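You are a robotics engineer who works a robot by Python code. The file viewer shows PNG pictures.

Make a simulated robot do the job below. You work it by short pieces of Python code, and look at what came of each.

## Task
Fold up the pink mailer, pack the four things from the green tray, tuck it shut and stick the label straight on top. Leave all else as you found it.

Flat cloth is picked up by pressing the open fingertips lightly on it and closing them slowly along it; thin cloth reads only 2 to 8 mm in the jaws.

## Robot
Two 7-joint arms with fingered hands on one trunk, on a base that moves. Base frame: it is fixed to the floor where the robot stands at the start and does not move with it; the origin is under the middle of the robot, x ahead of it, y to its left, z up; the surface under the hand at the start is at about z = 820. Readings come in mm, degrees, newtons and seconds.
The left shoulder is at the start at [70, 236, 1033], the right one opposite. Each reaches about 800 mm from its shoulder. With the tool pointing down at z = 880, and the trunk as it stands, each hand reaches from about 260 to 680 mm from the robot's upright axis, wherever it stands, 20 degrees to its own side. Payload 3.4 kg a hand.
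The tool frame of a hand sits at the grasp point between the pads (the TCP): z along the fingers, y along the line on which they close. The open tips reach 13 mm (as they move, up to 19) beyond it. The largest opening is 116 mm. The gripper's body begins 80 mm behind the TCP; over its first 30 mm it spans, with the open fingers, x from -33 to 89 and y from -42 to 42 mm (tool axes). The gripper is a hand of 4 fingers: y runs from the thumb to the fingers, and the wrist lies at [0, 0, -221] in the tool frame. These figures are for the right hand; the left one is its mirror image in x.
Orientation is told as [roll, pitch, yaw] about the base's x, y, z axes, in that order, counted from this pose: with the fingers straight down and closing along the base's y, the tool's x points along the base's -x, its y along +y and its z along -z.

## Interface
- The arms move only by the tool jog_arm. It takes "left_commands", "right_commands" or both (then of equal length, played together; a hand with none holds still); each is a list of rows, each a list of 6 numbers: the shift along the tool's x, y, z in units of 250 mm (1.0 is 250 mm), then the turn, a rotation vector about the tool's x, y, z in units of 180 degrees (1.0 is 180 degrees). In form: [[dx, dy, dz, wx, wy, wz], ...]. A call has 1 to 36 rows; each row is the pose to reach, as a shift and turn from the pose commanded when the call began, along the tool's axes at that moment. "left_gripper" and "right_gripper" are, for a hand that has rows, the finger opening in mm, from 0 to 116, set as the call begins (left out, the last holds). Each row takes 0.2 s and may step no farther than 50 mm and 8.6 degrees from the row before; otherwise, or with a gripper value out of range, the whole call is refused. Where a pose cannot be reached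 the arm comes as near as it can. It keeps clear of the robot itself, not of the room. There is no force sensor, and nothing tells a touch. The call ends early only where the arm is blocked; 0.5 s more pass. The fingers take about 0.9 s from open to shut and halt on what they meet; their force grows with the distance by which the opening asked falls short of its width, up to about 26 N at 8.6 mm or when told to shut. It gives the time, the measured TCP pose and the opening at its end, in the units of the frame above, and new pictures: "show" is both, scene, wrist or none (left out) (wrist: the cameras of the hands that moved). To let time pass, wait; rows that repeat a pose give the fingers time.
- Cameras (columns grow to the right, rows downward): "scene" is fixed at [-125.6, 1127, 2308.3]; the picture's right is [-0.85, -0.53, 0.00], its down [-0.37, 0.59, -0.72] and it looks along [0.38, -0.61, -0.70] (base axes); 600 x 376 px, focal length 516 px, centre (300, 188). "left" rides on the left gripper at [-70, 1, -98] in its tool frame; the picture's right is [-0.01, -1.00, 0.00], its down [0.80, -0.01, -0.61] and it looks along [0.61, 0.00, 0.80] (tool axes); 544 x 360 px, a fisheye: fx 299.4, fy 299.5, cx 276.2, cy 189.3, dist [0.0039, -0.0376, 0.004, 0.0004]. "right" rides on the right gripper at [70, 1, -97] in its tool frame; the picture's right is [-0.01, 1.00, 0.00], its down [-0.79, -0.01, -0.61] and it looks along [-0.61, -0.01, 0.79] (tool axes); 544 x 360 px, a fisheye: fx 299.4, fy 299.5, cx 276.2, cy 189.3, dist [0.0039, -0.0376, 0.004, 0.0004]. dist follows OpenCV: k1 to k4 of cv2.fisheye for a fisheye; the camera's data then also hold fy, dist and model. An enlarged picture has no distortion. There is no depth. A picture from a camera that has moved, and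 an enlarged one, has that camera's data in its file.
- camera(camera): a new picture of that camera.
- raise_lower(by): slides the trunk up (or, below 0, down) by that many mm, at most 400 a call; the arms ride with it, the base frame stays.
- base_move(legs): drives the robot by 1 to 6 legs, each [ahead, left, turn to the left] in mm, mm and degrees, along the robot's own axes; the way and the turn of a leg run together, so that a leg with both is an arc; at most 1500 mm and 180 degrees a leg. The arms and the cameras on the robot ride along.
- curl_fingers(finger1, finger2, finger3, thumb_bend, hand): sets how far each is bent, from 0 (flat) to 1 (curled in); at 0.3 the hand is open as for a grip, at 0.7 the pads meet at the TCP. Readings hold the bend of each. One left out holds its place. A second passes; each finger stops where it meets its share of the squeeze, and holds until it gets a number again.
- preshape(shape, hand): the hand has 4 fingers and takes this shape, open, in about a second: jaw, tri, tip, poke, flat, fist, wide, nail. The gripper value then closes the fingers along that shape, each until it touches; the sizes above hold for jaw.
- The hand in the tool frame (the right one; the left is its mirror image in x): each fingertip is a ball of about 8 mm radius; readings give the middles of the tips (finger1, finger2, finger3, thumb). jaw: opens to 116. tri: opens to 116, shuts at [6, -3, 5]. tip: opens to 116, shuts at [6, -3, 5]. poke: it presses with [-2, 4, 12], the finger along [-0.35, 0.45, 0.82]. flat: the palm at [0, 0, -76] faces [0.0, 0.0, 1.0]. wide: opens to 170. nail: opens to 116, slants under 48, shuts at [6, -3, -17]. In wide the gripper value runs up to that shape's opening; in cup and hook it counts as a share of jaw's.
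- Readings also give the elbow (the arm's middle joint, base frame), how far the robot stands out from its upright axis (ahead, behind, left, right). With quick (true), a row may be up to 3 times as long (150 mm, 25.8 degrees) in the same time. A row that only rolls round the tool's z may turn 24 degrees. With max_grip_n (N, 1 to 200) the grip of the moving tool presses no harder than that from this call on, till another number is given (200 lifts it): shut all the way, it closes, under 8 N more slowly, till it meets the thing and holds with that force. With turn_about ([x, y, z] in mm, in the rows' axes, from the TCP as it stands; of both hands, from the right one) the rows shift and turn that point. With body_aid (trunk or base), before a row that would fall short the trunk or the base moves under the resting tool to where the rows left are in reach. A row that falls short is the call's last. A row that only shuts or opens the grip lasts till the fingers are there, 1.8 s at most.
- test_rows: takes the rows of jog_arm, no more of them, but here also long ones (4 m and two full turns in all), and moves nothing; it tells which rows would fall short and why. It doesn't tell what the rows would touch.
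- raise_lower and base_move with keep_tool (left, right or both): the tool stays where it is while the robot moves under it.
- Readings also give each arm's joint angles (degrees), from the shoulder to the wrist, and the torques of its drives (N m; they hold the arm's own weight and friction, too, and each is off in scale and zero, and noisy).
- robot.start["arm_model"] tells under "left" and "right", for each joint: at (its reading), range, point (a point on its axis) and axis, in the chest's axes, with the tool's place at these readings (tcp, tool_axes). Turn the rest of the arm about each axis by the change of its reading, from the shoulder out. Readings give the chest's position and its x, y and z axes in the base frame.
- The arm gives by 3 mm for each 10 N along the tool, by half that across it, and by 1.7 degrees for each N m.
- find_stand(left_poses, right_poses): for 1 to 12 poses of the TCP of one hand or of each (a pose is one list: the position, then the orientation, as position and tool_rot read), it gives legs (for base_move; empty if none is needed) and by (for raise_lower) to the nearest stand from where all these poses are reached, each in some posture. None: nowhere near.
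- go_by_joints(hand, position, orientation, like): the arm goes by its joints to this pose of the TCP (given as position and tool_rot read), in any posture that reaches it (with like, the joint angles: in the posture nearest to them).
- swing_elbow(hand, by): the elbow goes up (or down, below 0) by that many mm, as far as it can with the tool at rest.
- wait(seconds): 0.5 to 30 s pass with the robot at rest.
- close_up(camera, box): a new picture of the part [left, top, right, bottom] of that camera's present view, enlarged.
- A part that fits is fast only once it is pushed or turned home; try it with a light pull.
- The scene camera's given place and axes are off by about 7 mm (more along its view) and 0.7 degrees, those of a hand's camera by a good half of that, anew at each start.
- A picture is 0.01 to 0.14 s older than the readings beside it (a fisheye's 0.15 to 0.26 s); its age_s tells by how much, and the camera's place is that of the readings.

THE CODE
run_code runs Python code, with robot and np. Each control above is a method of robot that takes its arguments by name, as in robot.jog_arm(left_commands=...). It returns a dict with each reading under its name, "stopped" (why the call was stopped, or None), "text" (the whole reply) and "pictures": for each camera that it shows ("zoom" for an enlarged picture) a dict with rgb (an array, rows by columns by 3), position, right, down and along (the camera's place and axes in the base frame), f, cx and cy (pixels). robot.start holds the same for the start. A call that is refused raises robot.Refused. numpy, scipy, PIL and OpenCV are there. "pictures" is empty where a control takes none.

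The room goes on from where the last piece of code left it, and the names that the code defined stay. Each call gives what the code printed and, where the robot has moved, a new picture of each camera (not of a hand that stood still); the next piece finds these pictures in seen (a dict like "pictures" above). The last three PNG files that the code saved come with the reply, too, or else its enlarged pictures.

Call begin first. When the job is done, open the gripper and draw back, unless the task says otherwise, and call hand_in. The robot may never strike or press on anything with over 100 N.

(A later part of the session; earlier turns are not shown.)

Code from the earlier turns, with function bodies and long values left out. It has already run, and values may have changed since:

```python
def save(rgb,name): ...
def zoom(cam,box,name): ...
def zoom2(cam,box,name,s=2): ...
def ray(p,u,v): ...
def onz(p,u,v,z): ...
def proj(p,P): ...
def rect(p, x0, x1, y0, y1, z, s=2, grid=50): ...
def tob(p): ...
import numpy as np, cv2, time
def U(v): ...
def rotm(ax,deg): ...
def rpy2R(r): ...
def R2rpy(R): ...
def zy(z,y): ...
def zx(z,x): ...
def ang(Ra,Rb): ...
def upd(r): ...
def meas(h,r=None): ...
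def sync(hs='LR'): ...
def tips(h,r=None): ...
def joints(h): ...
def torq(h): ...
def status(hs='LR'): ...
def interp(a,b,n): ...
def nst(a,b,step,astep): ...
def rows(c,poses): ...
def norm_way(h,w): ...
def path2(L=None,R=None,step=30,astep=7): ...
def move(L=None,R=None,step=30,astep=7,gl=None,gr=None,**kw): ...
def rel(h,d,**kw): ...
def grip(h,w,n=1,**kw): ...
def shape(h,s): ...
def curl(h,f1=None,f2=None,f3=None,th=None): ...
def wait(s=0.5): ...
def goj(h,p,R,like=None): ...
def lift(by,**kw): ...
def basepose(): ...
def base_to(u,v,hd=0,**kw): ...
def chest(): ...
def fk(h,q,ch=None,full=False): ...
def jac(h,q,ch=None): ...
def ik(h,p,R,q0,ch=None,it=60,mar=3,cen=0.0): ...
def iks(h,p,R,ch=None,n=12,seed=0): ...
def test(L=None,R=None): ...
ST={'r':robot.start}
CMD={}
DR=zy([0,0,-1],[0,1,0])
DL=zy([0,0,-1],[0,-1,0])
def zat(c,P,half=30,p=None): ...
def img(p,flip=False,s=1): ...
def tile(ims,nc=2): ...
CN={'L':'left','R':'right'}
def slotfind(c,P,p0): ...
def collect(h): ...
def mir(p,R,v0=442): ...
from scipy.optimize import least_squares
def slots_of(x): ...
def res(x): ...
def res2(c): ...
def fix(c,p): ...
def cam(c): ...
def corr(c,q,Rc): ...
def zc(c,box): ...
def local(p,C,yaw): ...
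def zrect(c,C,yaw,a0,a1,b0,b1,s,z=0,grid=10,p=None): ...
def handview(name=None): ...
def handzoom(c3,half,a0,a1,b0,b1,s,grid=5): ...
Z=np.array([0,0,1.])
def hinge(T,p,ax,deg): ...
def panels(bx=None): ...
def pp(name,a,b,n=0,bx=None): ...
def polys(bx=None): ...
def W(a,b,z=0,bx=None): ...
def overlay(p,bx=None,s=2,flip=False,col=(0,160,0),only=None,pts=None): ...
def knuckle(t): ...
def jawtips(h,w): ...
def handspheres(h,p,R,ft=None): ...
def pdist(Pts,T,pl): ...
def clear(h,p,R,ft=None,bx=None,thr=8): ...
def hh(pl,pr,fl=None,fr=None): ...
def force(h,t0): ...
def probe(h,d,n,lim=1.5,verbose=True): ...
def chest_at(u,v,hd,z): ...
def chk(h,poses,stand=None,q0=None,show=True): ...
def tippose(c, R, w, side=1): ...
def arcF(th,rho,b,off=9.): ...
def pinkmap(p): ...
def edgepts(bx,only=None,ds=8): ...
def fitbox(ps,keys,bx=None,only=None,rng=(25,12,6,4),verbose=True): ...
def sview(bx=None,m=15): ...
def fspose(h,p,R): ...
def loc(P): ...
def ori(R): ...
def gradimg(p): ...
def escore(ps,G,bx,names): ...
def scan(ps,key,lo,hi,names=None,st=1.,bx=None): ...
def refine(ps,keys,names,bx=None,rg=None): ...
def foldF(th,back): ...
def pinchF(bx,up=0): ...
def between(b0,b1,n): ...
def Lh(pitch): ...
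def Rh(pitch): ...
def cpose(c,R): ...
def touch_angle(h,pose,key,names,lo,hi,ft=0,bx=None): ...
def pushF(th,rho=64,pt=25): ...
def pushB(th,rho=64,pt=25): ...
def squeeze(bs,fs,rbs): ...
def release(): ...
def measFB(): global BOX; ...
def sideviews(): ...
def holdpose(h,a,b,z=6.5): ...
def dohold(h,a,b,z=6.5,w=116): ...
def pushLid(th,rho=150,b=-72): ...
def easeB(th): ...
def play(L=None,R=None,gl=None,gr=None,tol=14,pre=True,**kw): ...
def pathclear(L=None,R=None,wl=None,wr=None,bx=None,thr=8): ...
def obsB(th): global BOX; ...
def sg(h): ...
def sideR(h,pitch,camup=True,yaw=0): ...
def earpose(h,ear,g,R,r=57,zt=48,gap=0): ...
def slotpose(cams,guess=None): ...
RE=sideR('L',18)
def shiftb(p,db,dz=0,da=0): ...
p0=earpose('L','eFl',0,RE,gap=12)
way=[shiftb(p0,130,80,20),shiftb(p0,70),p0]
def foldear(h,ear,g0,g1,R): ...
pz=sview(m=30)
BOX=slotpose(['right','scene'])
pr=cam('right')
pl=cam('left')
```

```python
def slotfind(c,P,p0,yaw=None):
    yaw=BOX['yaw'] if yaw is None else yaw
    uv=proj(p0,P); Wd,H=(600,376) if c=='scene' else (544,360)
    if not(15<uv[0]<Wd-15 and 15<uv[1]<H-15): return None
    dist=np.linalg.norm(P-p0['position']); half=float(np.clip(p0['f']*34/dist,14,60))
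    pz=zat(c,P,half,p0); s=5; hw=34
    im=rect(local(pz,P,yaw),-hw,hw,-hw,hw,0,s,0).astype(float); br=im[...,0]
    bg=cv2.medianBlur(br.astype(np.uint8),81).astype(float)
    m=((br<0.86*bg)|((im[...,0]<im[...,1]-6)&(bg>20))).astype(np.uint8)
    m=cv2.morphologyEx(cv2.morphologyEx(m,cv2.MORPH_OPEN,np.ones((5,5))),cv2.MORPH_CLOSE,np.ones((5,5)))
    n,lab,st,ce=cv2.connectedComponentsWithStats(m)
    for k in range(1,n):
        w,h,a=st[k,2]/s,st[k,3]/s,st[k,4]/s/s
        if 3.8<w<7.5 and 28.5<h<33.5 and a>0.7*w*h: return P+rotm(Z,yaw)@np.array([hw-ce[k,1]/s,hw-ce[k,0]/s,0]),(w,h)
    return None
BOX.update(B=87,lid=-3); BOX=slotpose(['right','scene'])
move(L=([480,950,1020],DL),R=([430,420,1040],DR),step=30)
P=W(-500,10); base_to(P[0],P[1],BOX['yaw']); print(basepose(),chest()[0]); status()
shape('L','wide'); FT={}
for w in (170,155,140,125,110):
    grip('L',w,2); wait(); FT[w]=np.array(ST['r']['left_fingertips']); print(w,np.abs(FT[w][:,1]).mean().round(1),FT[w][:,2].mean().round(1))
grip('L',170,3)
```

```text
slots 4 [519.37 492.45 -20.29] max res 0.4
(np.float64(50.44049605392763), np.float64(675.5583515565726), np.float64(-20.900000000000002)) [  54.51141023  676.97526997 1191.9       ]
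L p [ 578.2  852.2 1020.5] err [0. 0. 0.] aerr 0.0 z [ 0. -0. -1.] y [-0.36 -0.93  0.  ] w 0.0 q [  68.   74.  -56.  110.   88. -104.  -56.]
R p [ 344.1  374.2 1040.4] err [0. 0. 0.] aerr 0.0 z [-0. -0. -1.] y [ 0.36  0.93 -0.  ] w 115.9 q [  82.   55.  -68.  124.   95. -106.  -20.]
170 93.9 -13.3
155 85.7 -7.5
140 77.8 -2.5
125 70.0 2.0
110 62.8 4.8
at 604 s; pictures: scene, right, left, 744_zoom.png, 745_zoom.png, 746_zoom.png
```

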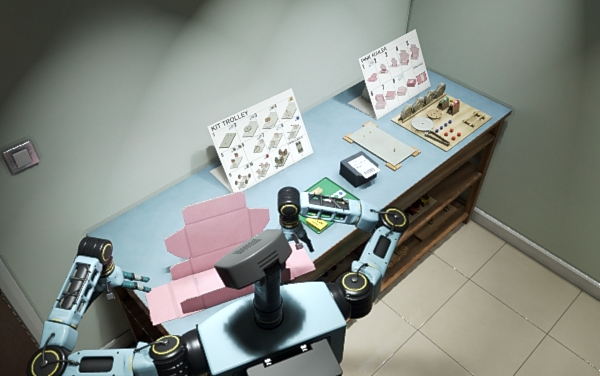

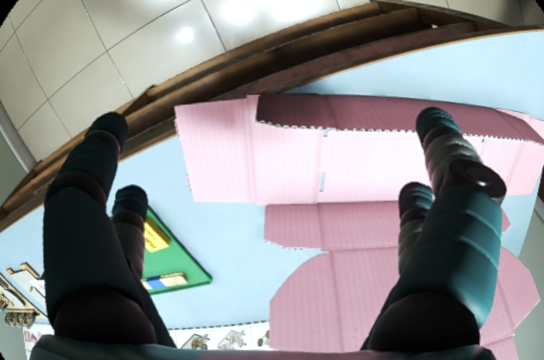

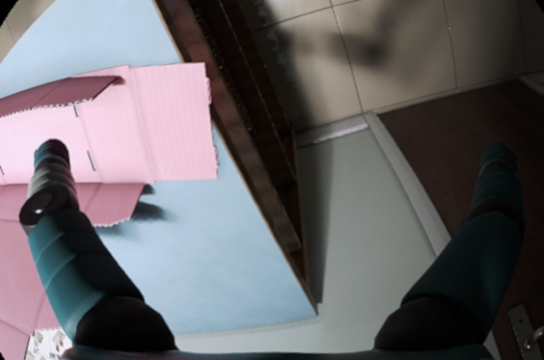

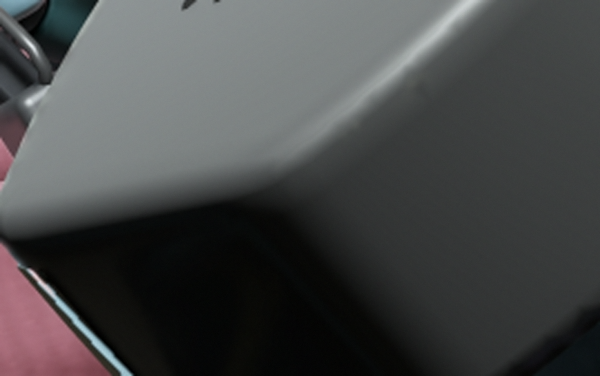

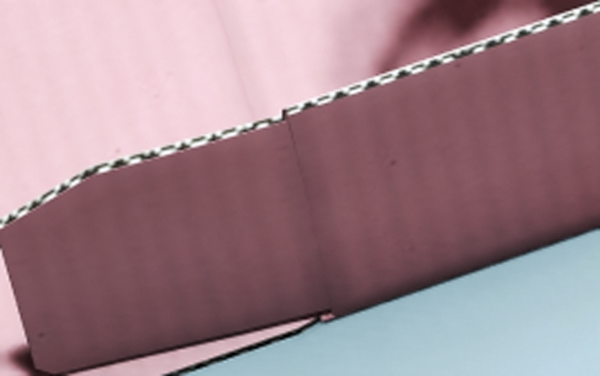

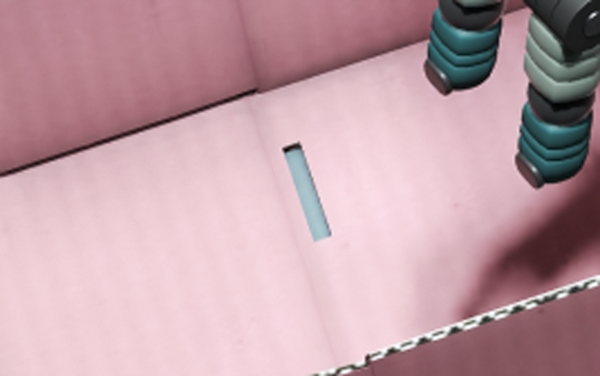

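```python
def tipz(w): return float(np.interp(w,[110,125,140,155,170],[5,2,-2.5,-7.5,-13.3]))
def jawpose(h,b,w,a=0,z=42,pitch=14):
    R=sideR(h,pitch); return W(a,b*sg(h),z)-R[:,2]*tipz(w),R
def gripmove(h,pose,w,step=8,**kw): return move(**{h:pose,('gl' if h=='L' else 'gr'):w},step=step,**kw)
tR0=dohold('R',0,-22,4.5)
way=[shiftb(jawpose('L',270,170,2),0,60),jawpose('L',230,170,2),jawpose('L',184,170,2)]
pathclear(L=way); chk('L',way)
move(L=way[:2],step=30); move(L=way[2],step=10); wait(); status()
save(overlay(cam('left'),pts=tips('L')),'a.png')
```

```text
hold clear ['base-tip0 -0', 'table-tip0 2']
hold force [ -1.5   1.  -20.5]
pathclear n 32 {'L:eBl-dist': (-4.0, 31), 'L:eFl-dist': (5.0, 31)} hands (144, 'tip0', 'dist1', 31)
L [610. 733. 919.] e 0 0 q [ 33.  40. -22.  56. 120. -95.  -8.] mar 20 d 537 wrist/chest [ 502.  462. -218.] elb [ 389.  983. 1025.]
L [597. 695. 859.] e 0 0 q [ 32.  31. -20.  49. 113. -93. -14.] mar 22 d 549 wrist/chest [ 502.  422. -279.] elb [ 384.  947. 1003.]
L [581. 652. 859.] e 0 0 q [ 28.  28. -20.  56. 110. -88. -10.] mar 27 d 536 wrist/chest [ 502.  376. -279.] elb [372. 938. 988.]
L p [583.3 651.3 858.1] err [ 2.8 -0.9 -0.7] aerr 0.1 z [-0.33 -0.91 -0.24] y [ 0.94 -0.35  0.  ] w 167.4 q [ 39.  40. -53.  56. 139. -77. -18.]
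R p [512.8 472.5 833.9] err [1.  0.7 9.4] aerr 0.4 z [ 0.01 -0.01 -1.  ] y [ 0.35  0.94 -0.  ] w 114.9 q [ 69.  14. -86.  73.  70. -83. -31.]
at 617 s; pictures: scene, right, left, a.png
```

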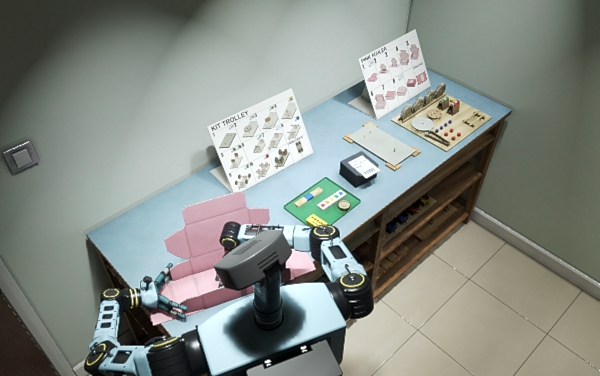

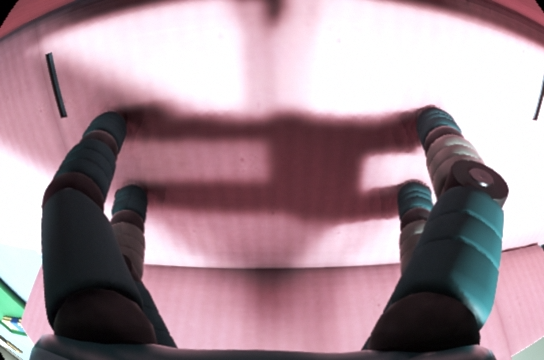

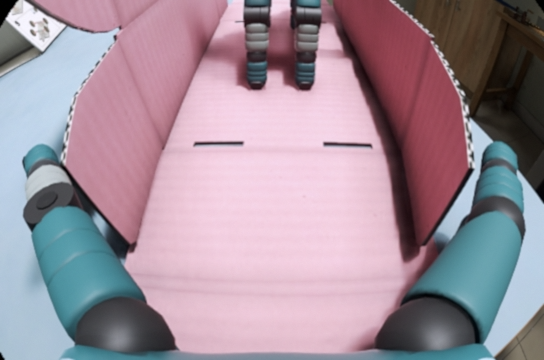

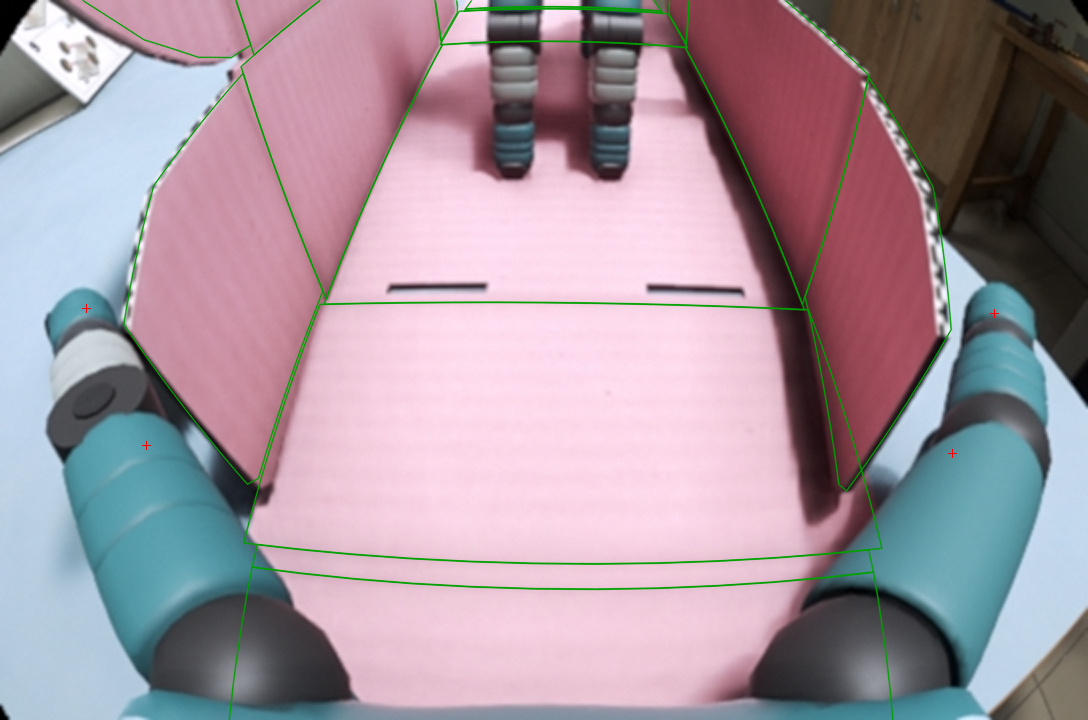

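```python
def earsview(h,g):
    p=cam(CN[h]); n='l' if h=='L' else 'r'; return overlay(p,dict(BOX,**{'eF'+n:g,'eB'+n:g}),s=1.4,pts=tips(h))
ims=[]
for b,w,g in [(181,152,5),(177,132,12),(174,112,22),(168,86,38),(158,60,56),(143,40,74),(130,34,90)]:
    gripmove('L',jawpose('L',b,w,0),w)
    if g in(22,38,56,90): wait(); ims.append(earsview('L',g))
save(tile(ims),'a.png'); status()
```

```text
L p [566.8 618.9 862.5] err [ 0.6 -0.1 -0.7] aerr 0.2 z [-0.34 -0.91 -0.24] y [ 0.94 -0.35  0.  ] w 33.6 q [ 38.  39. -53.  62. 137. -71. -14.]
R p [512.4 473.3 833.9] err [0.7 1.5 9.4] aerr 0.3 z [ 0. -0. -1.] y [0.35 0.94 0.  ] w 115.6 q [ 69.  14. -86.  73.  71. -83. -31.]
at 626 s; pictures: scene, left, a.png
```

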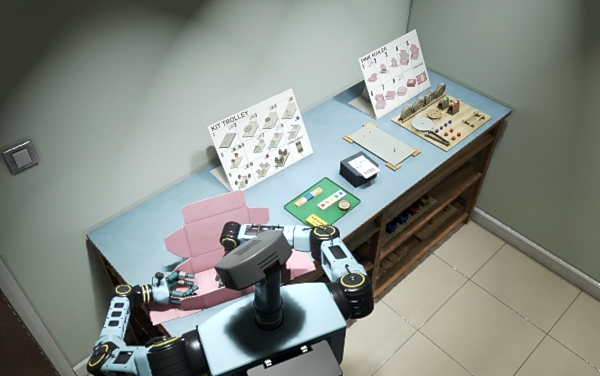

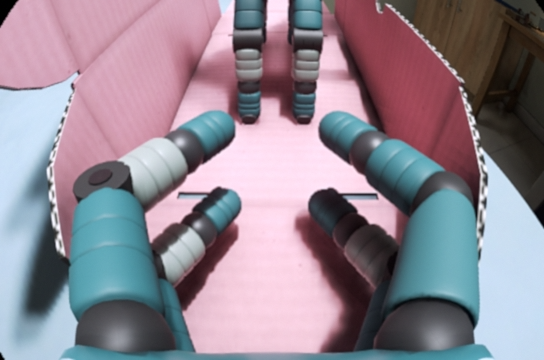

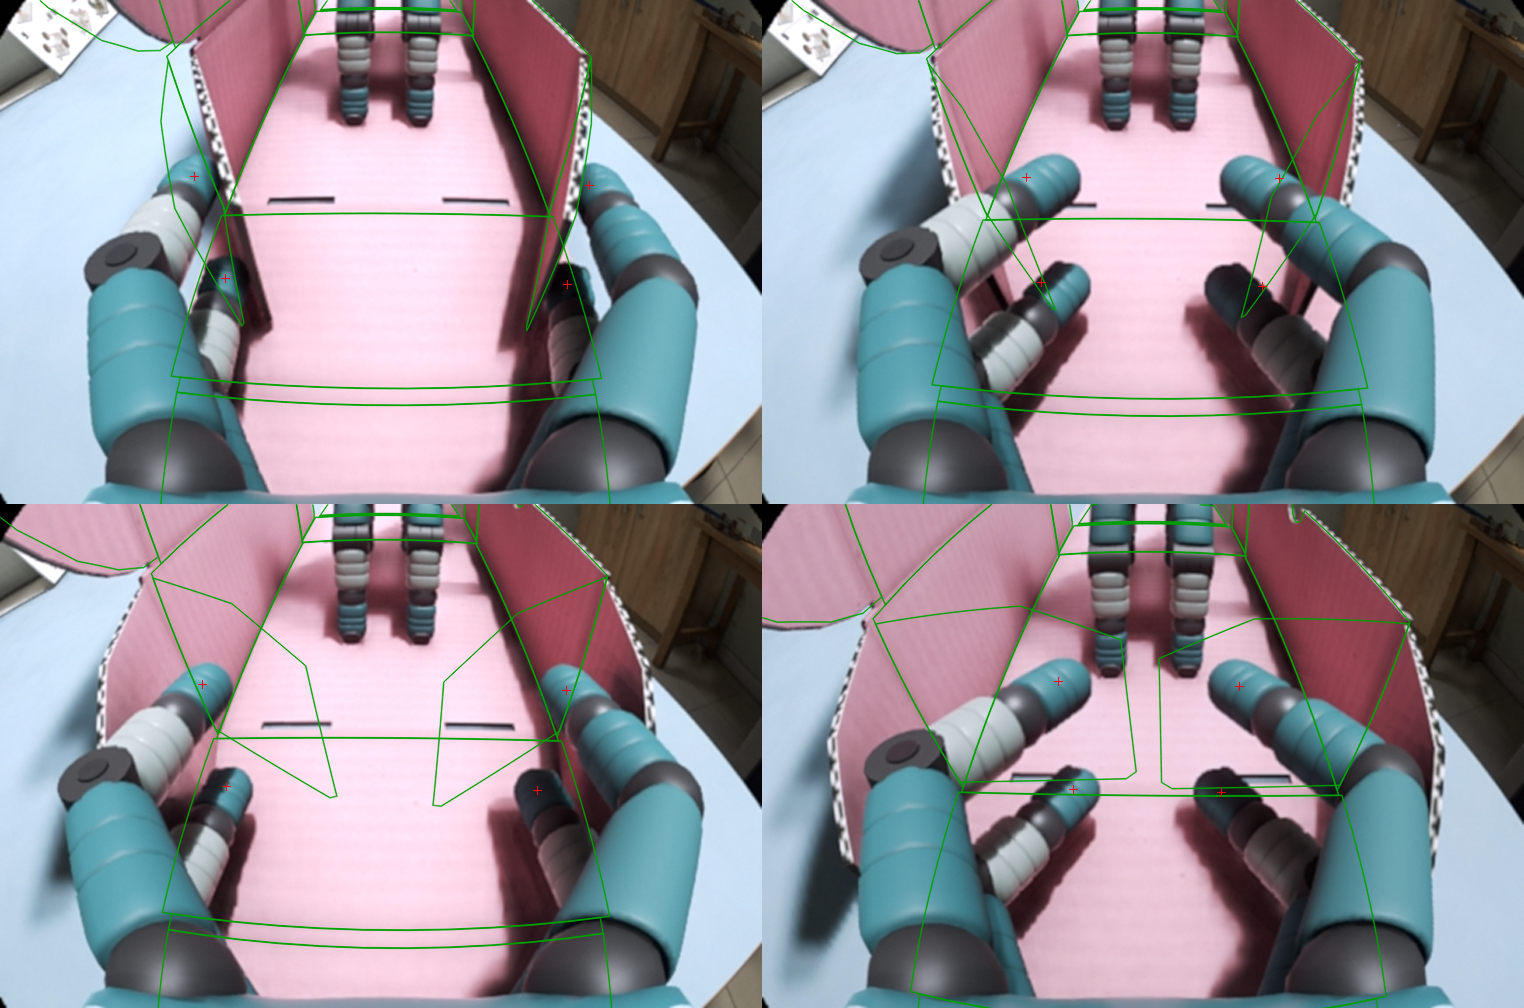

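```python
move(L=jawpose('L',235,34),step=15); shape('L','jaw'); grip('L',0,3)
RE=sideR('L',14,yaw=35); print(loc(RE[:,2]+W(0,0,0)))
p0=earpose('L','eFl',5,RE,r=55,zt=44,gap=12)
way=[shiftb(CMD['L'],15,0,-60),shiftb(p0,70,0,-15),p0]
pathclear(L=way,wl=0)
move(L=way,step=25); wait(); tL=torq('L'); BOX=slotpose(['left','right'])
ims=[]
for g in (20,35,50,65):
    move(L=[earpose('L','eFl',x,RE,r=55,zt=44) for x in (g-8,g)],step=5); wait()
    F=rotm(Z,BOX['yaw']).T@force('L',tL); print(g,'F',F.round(1),'hold',force('R',tR0).round(1))
    p=cam('left'); ims.append(overlay(p,dict(BOX,eFl=g),s=1.4))
    b=slotpose(['right'])
    if abs(b['yaw']-BOX['yaw'])>2: break
save(tile(ims),'a.png')
```

```text
[ 0.55653876 -0.79481973 -0.2419219 ]
pathclear n 17 {} hands (122, 'tip0', 'dist0', 16)
slots 1 [519.85 492.2  -20.29] max res 0.0
20 F [ 1.7 -0.   0.3] hold [ -1.4   1.7 -20.7]
slots 1 [519.87 492.29 -20.29] max res 0.0
35 F [10.5 -4.1  0.5] hold [ -2.7   2.6 -21.2]
slots 1 [518.91 491.76 -20.29] max res 0.0
50 F [ 17.7 -10.6  -1.4] hold [ -8.9   6.3 -21.5]
no slots
65 F [ 27.5 -22.9  -6.4] hold [ -9.4  10.1 -21.6]
no slots
at 646 s; pictures: scene, right, left, a.png
```

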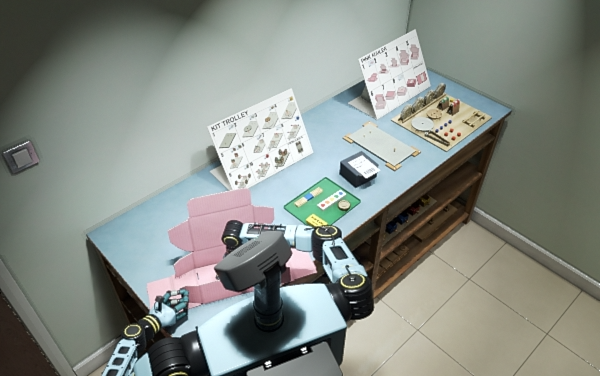

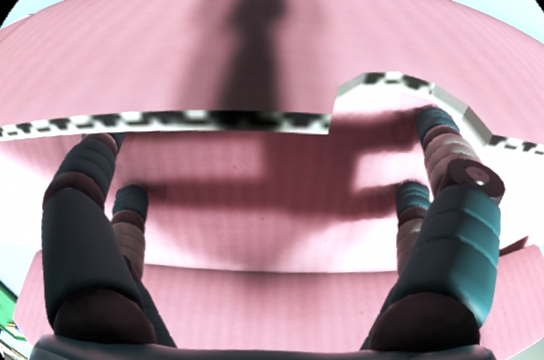

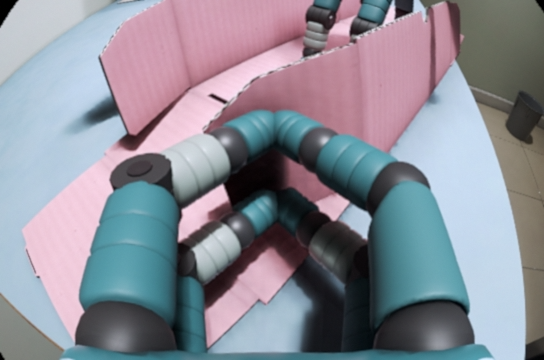

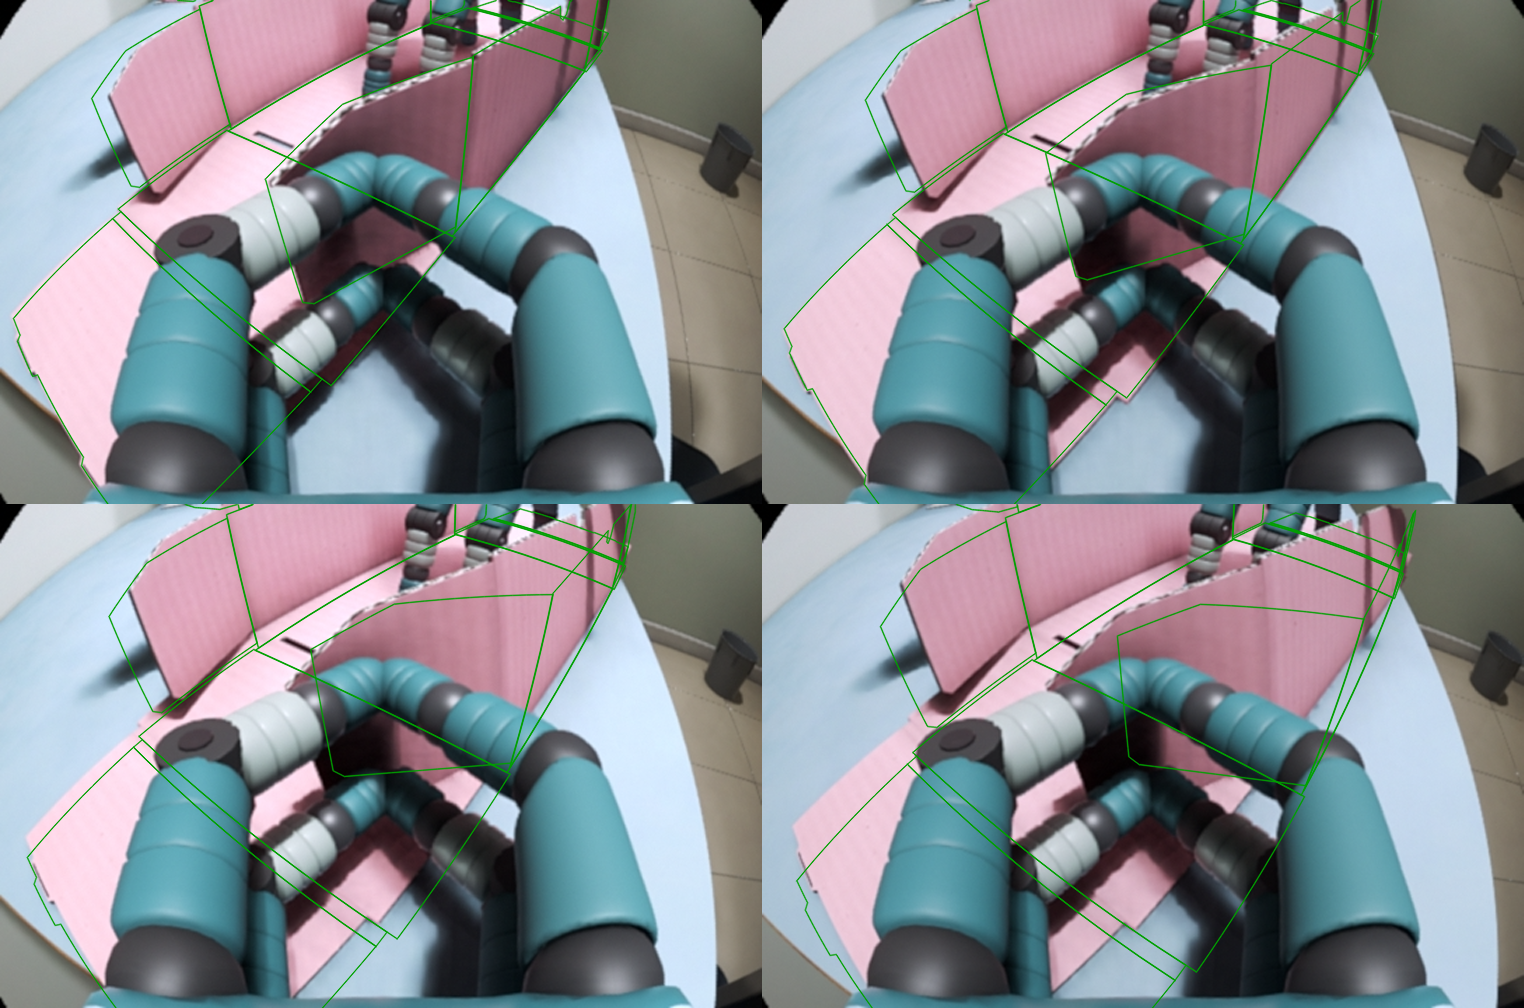

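```python
move(L=[earpose('L','eFl',x,RE,r=55,zt=44) for x in (50,35,20,5)]+[shiftb(p0,50,10,-25)],step=10); wait()
rel('R',[0,0,125],step=20); wait()
BOX.update(yaw=-26,u=524,v=482)
pz=sview(m=30); BOX=fitbox([pz],['u','v','yaw'],rng=(25,12,6,4)); BOX=slotpose(['right','scene'])
pr=cam('right'); pl=cam('left')
BOX['B']=scan([pz,pl,pr],'B',75,100,['B','lid'],0.5); BOX['lid']=scan([pz],'lid',-8,8,['dl','dr','tuck'],0.5); BOX['F']=scan([pz,pr,pl],'F',80,110,['F','eFr'],0.5); BOX['eFl']=scan([pz,pl],'eFl',-10,60); BOX['eBl']=scan([pz,pl],'eBl',-10,60)
save(overlay(pz),'a.png'); save(overlay(pl),'b.png'); save(overlay(pr,flip=True),'c.png')
```

```text
fit {'u': 525.75, 'v': 485.25, 'yaw': -24.48} n 173 med 0.93 inl 0.66
slots 4 [524.44 484.84 -24.56] max res 0.6
scan B 84.5 peak 30.7 med 24.8
scan lid -2.5 peak 17.8 med 11.4
scan F 95.0 peak 16.3 med 6.2
scan eFl 19.0 peak 9.0 med 2.0
scan eBl 15.0 peak 6.7 med 1.9
at 653 s; pictures: scene, right, left, a.png, b.png, c.png
```

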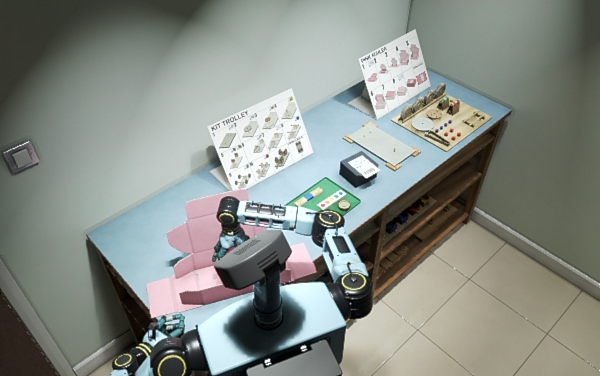

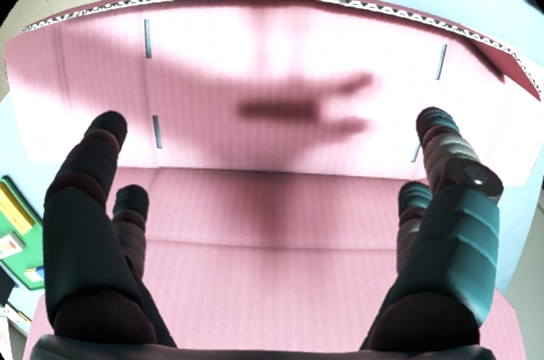

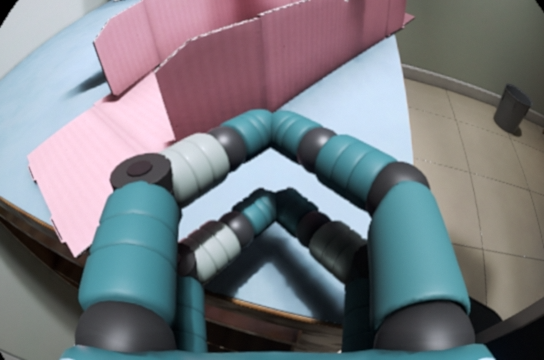

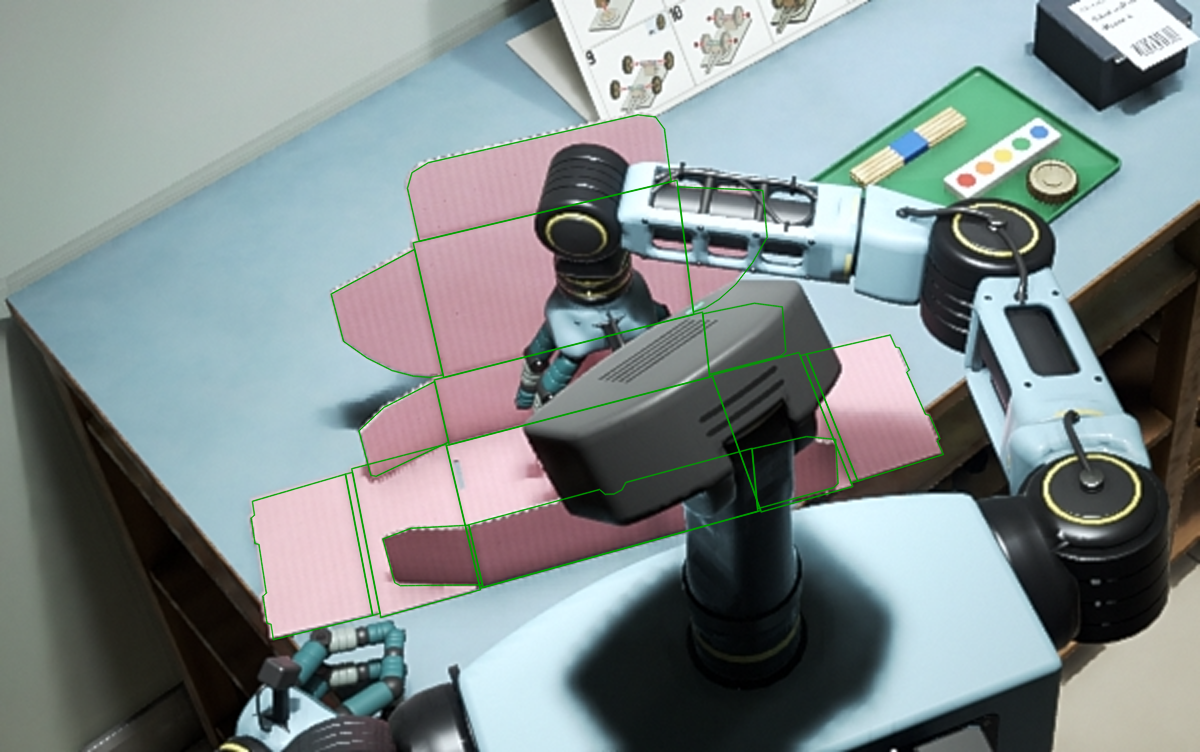

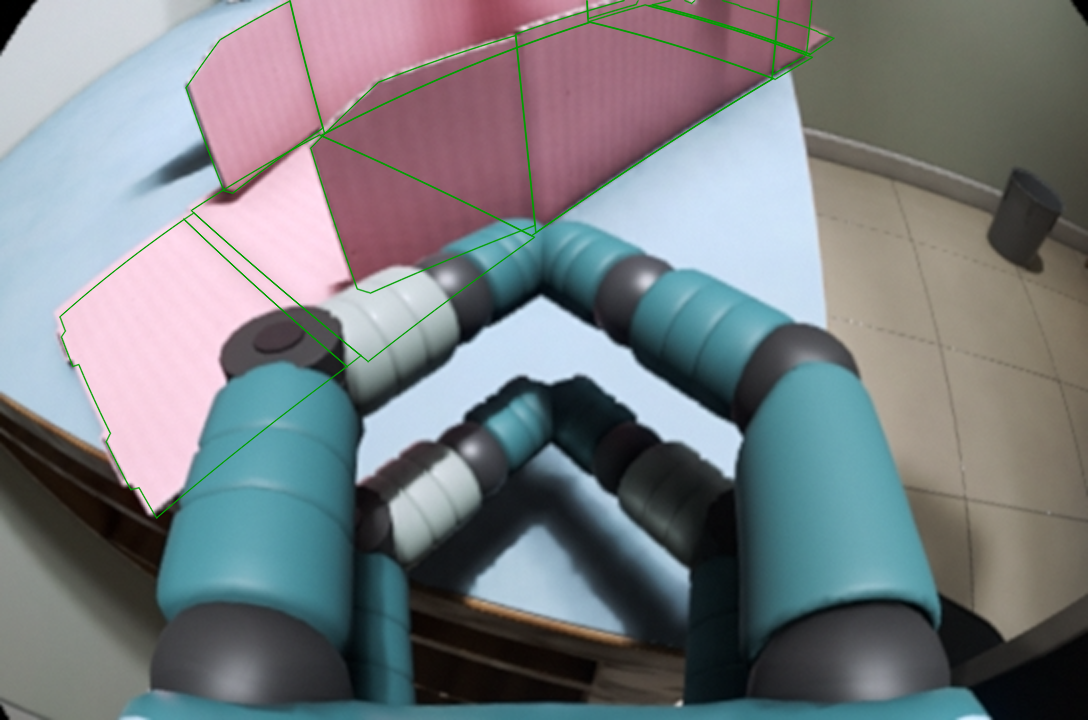

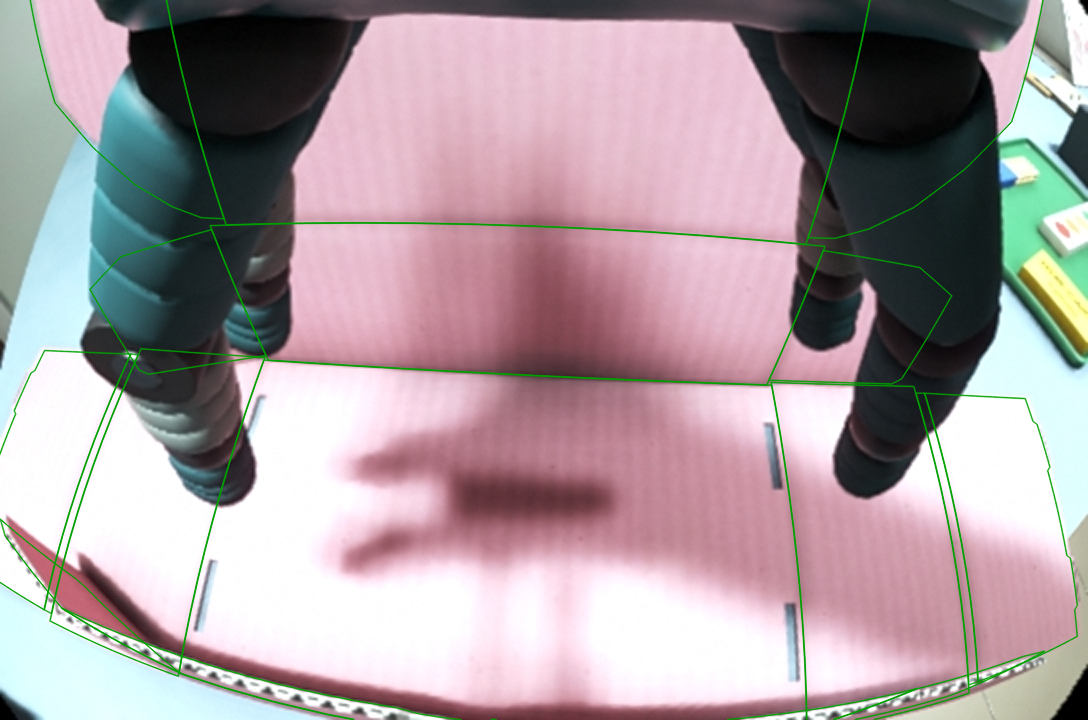

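```python
tR0=dohold('R',5,-50,6)
def pullF(th,b=85,z=58,h='L'): return (W(-76.5-z/np.tan(np.radians(th))+8+19,b*sg(h),z+5),ori(DL if h=='L' else DR))
way=[shiftb(CMD['L'],0,100),(W(-35,150,150),ori(DL)),shiftb(pullF(112),0,70),pullF(112)]
pathclear(L=way,wl=0)
move(L=way,step=25); wait()
def easeF(th):
    move(L=pullF(th),step=3); wait(); p=cam('left'); a=scan([sview(),cam('right')],'F',th-8,th+10,['F','eFr'],0.5)
    move(L=pullF(108),step=6); wait(); pz=sview(); BOX['F']=scan([pz],'F',78,100,['F','eFr'],0.5); save(overlay(pz),'a.png')
easeF(80)
save(overlay(cam('left'),flip=True),'b.png')
```

```text
hold clear ['base-tip0 1', 'Sr-tip2 2', 'table-tip0 3']
hold force [  1.1   0.9 -16.6]
pathclear n 46 {} hands (39, 'body', 'wrist', 40)
scan F 79.0 peak 8.9 med 5.8
scan F 87.0 peak 6.6 med 4.2
at 670 s; pictures: scene, right, left, a.png, b.png
```

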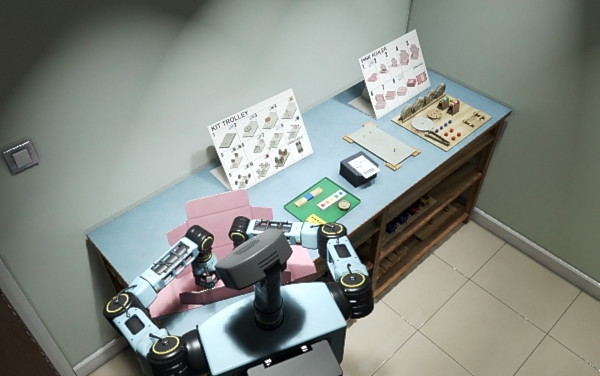

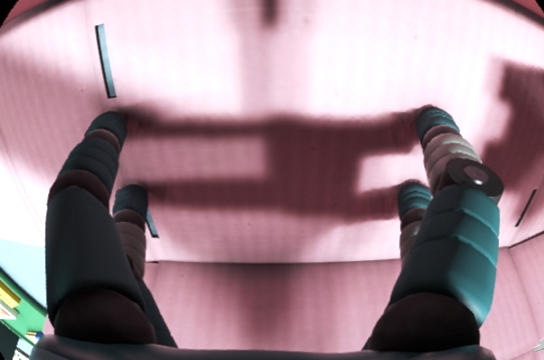

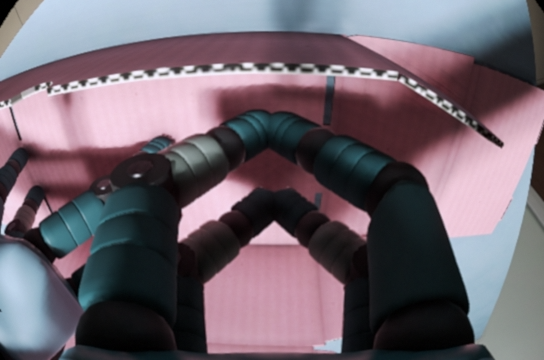

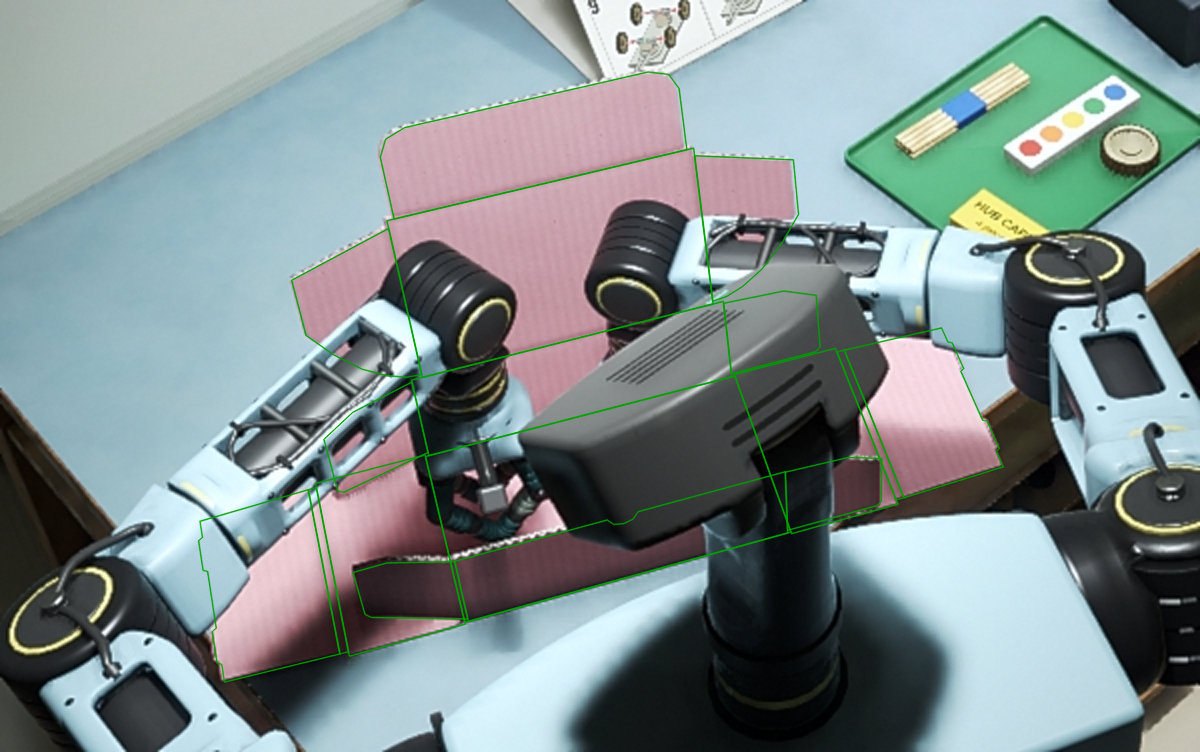

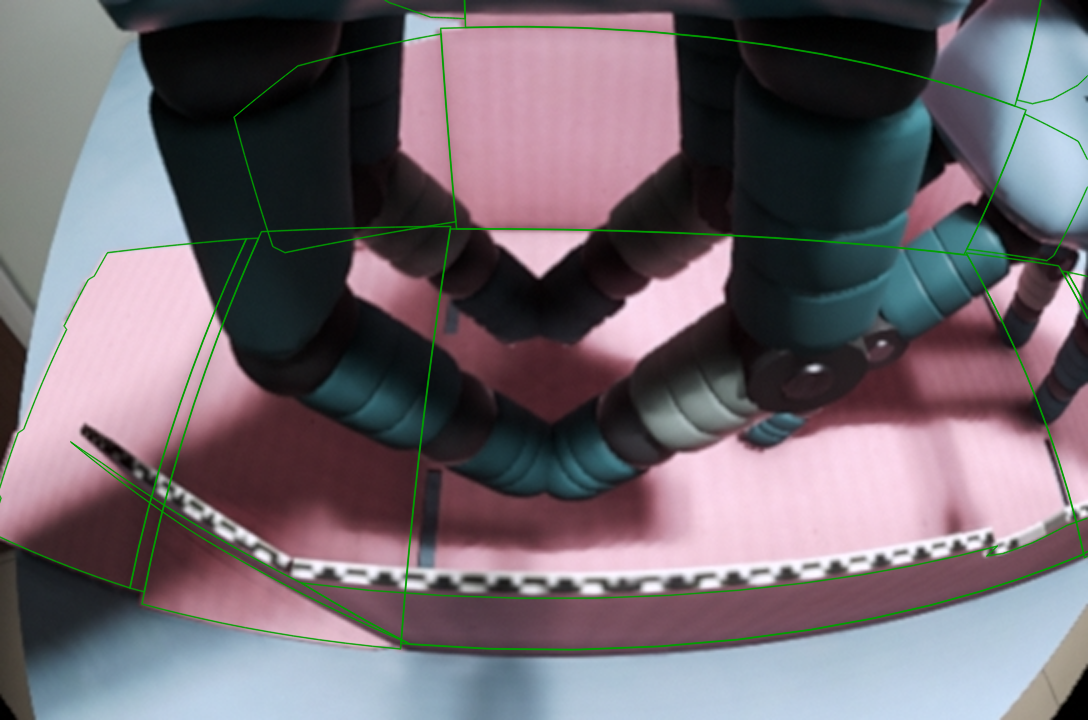

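```python
BOX['F']=89
def earR(h,ear,g):
    f=1 if ear[1]=='F' else -1
    return sideR(h,30,False,f*float(np.interp(g,[15,70],[28 if f>0 else 22,0])))
def earlow(h,ear,g,gap=0,r=56,zt=21.5):
    R=earR(h,ear,g); bx=dict(BOX,**{ear:g}); (Rp,t),_=panels(bx)[ear]; s=sg(h); f=-1 if ear[1]=='F' else 1
    n=-Rp[:,2]; d=Rp[:,1]*s; n[2]=0; d[2]=0; n=U(n); d=U(d); hp=pp(ear,f*(76.5+zt),118*s,0,bx)
    m=1 if h=='R' else -1
    S=np.array([[x,y,4] for x in(-19,19) for y in(-5.5,5.5)])@R.T
    sup=S@n-9; w=np.exp(-(sup-sup.min())/4.); along=(w*(S@d)).sum()/w.sum()
    p=hp+n*(2+gap-sup.min())+d*(r-along); p[2]=820+zt-4*R[2,2]
    return p,R
hold=holdpose('R',-46.5,-15)
for g in (15,35,55,75,90,105,126):
    p=earlow('L','eFl',g); print(g,loc(p[0]).round(),clear('L',*p,0,dict(BOX,eFl=g),5),hh(p,hold,0,116)[0])
move(L=shiftb(CMD['L'],0,90),R=(W(5,-50,22),None),step=20)
move(L=(W(-120,260,150),ori(DL)),step=30)
move(R=(W(-46.5,-15,22),None),step=15); wait(); tR0=torq('R'); move(R=holdpose('R',-46.5,-15,5.5),step=4); wait(); print(force('R',tR0))
p0=earlow('L','eFl',15,12)
way=[shiftb(p0,60,60,-10),shiftb(p0,30,0,-10),p0]; pathclear(L=way,wl=0); chk('L',way)
move(L=way,step=20); wait(); status(); save(overlay(cam('left')),'a.png')
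```

```text
15 [-93. 170.  24.] ['eFl-tip1 0', 'Sl-dist2 3', 'table-dist2 -1'] 98
35 [-74. 170.  24.] ['eFl-tip1 0', 'Sl-dist2 -0', 'Ml-dist2 -1', 'Il-dist2 -3', 'table-dist2 -1'] 95
55 [-57. 163.  24.] ['eFl-tip1 0', 'Sl-dist2 -2', 'Ml-dist2 -2', 'Il-dist2 -3', 'table-dist2 -1'] 89
75 [-42. 150.  24.] ['eFl-tip1 -0', 'Sl-dist2 -3', 'Ml-dist3 -1', 'Il-prox3 3', 'table-dist2 -1'] 78
90 [-21. 135.  24.] ['eFl-tip0 -0', 'Sl-dist2 -3', 'table-dist2 -1'] 65
105 [ -3. 121.  24.] ['base-tip2 4', 'eFl-tip0 -0', 'Sl-dist2 -3', 'table-dist2 -1'] 50
126 [ -6. 100.  24.] ['base-dist2 1', 'eFl-tip0 0', 'Sl-dist2 -3', 'table-dist2 -1'] 29
[  1.99073179   0.90623546 -16.57726357]
pathclear n 22 {'L:table-dist': (-1.0, 18), 'L:Sl-tip': (7.0, 21)} hands (105, 'tip0', 'dist0', 21)
L [517. 745. 904.] e 0 0 q [ 23.  88. -56. 114. 153. -31. -98.] mar 11 d 361 wrist/chest [ 334.  401. -177.] elb [ 319. 1120. 1170.]
L [505. 718. 844.] e 0 0 q [-15.  60. -13. 109. 112. -42. -78.] mar 35 d 381 wrist/chest [ 332.  372. -237.] elb [ 271. 1096. 1047.]
L [501. 686. 844.] e 0 0 q [-12.  49. -11. 110.  98. -47. -68.] mar 34 d 377 wrist/chest [ 340.  341. -237.] elb [ 258. 1068. 1007.]
L p [500.5 682.9 841.4] err [-1.  -3.2 -2.1] aerr 0.5 z [ 0.06 -0.86 -0.5 ] y [ 0.03 -0.5   0.86] w 0.0 q [ 33.  74. -72. 111. 142. -20. -93.]
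R p [475.4 490.9 833.7] err [-0.5  0.4  8.2] aerr 0.2 z [ 0. -0. -1.] y [0.41 0.91 0.  ] w 114.4 q [ 68.  18. -87.  84.  69. -84. -19.]
at 684 s; pictures: scene, right, left, a.png
```

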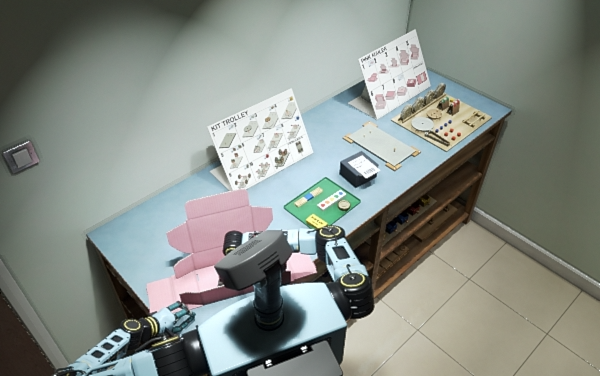

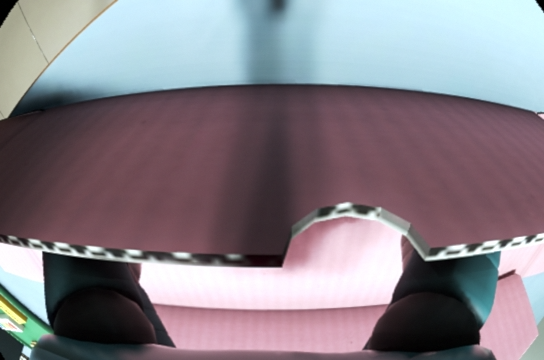

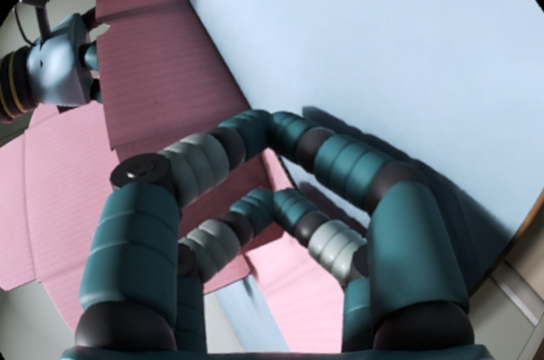

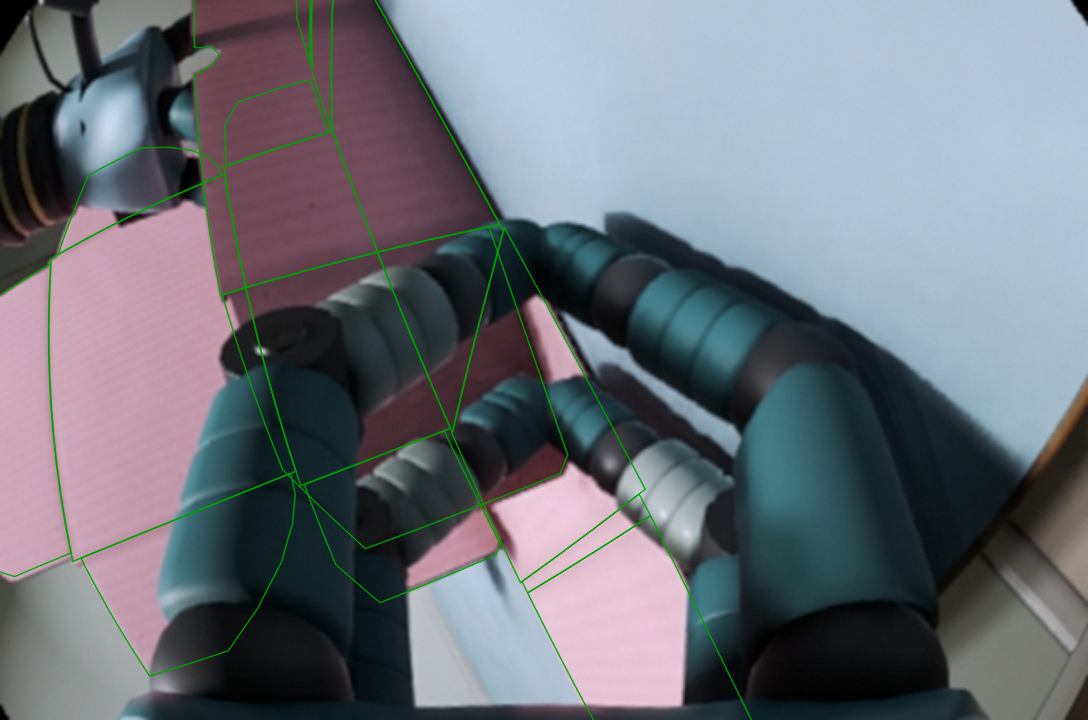

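```python
def earR(h,ear,g):
    f=1 if ear[1]=='F' else -1
    return sideR(h,40,False,f*float(np.interp(g,[15,70],[28 if f>0 else 22,0])))
for g in (15,55,90,126):
    p=earlow('L','eFl',g); print(g,loc(p[0]).round(),clear('L',*p,0,dict(BOX,eFl=g),5),hh(p,hold,0,116)[0])
move(L=earlow('L','eFl',15,12),step=5); wait()
def pushear(h,ear,gs,lim=8):
    t0=torq(h); c=CN[h]; ims=[]; gp=gs[0]
    for g in gs[1:]:
        move(**{h:[earlow(h,ear,x) for x in np.linspace(gp,g,3)[1:]]},step=6); gp=g
        F=rotm(Z,BOX['yaw']).T@force(h,t0); print(g,'F',F.round(1),'err',(meas(h)[0]-CMD[h][0]).round(1))
        if np.hypot(F[0],F[1])>lim: print('too much'); break
    wait(0.5); return g
g=pushear('L','eFl',[15,28,40,52,65,78,90])
pz=sview(); BOX['eFl']=scan([pz],'eFl',g-25,g+10); save(overlay(pz),'a.png'); save(overlay(cam('left')),'b.png')
```

```text
15 [-93. 171.  24.] ['eFl-tip1 0', 'Sl-tip2 5'] 97
55 [-57. 163.  24.] ['eFl-tip1 -0', 'Sl-tip2 5'] 88
90 [-21. 136.  24.] ['eFl-tip0 -0', 'Sl-tip2 5'] 64
126 [ -6. 100.  24.] ['base-tip2 5', 'eFl-tip0 0'] 29
28 F [-0.1  2.   3.8] err [ 0.9 -0.5 -2.1]
40 F [1.3 0.5 4.3] err [ 1.  -0.4 -2. ]
52 F [ 3.5 -1.4  4.3] err [-0.8 -0.8 -1. ]
65 F [ 5.3 -2.3  3.8] err [ 0.6 -0.  -1.9]
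78 F [ 4.2 -2.3  5.4] err [-0.  -1.8  1.2]
90 F [ 4.5 -2.7  6. ] err [ 0.5 -0.6 -0.8]
scan eFl 82.0 peak 4.0 med 2.6
at 694 s; pictures: scene, left, a.png, b.png
```

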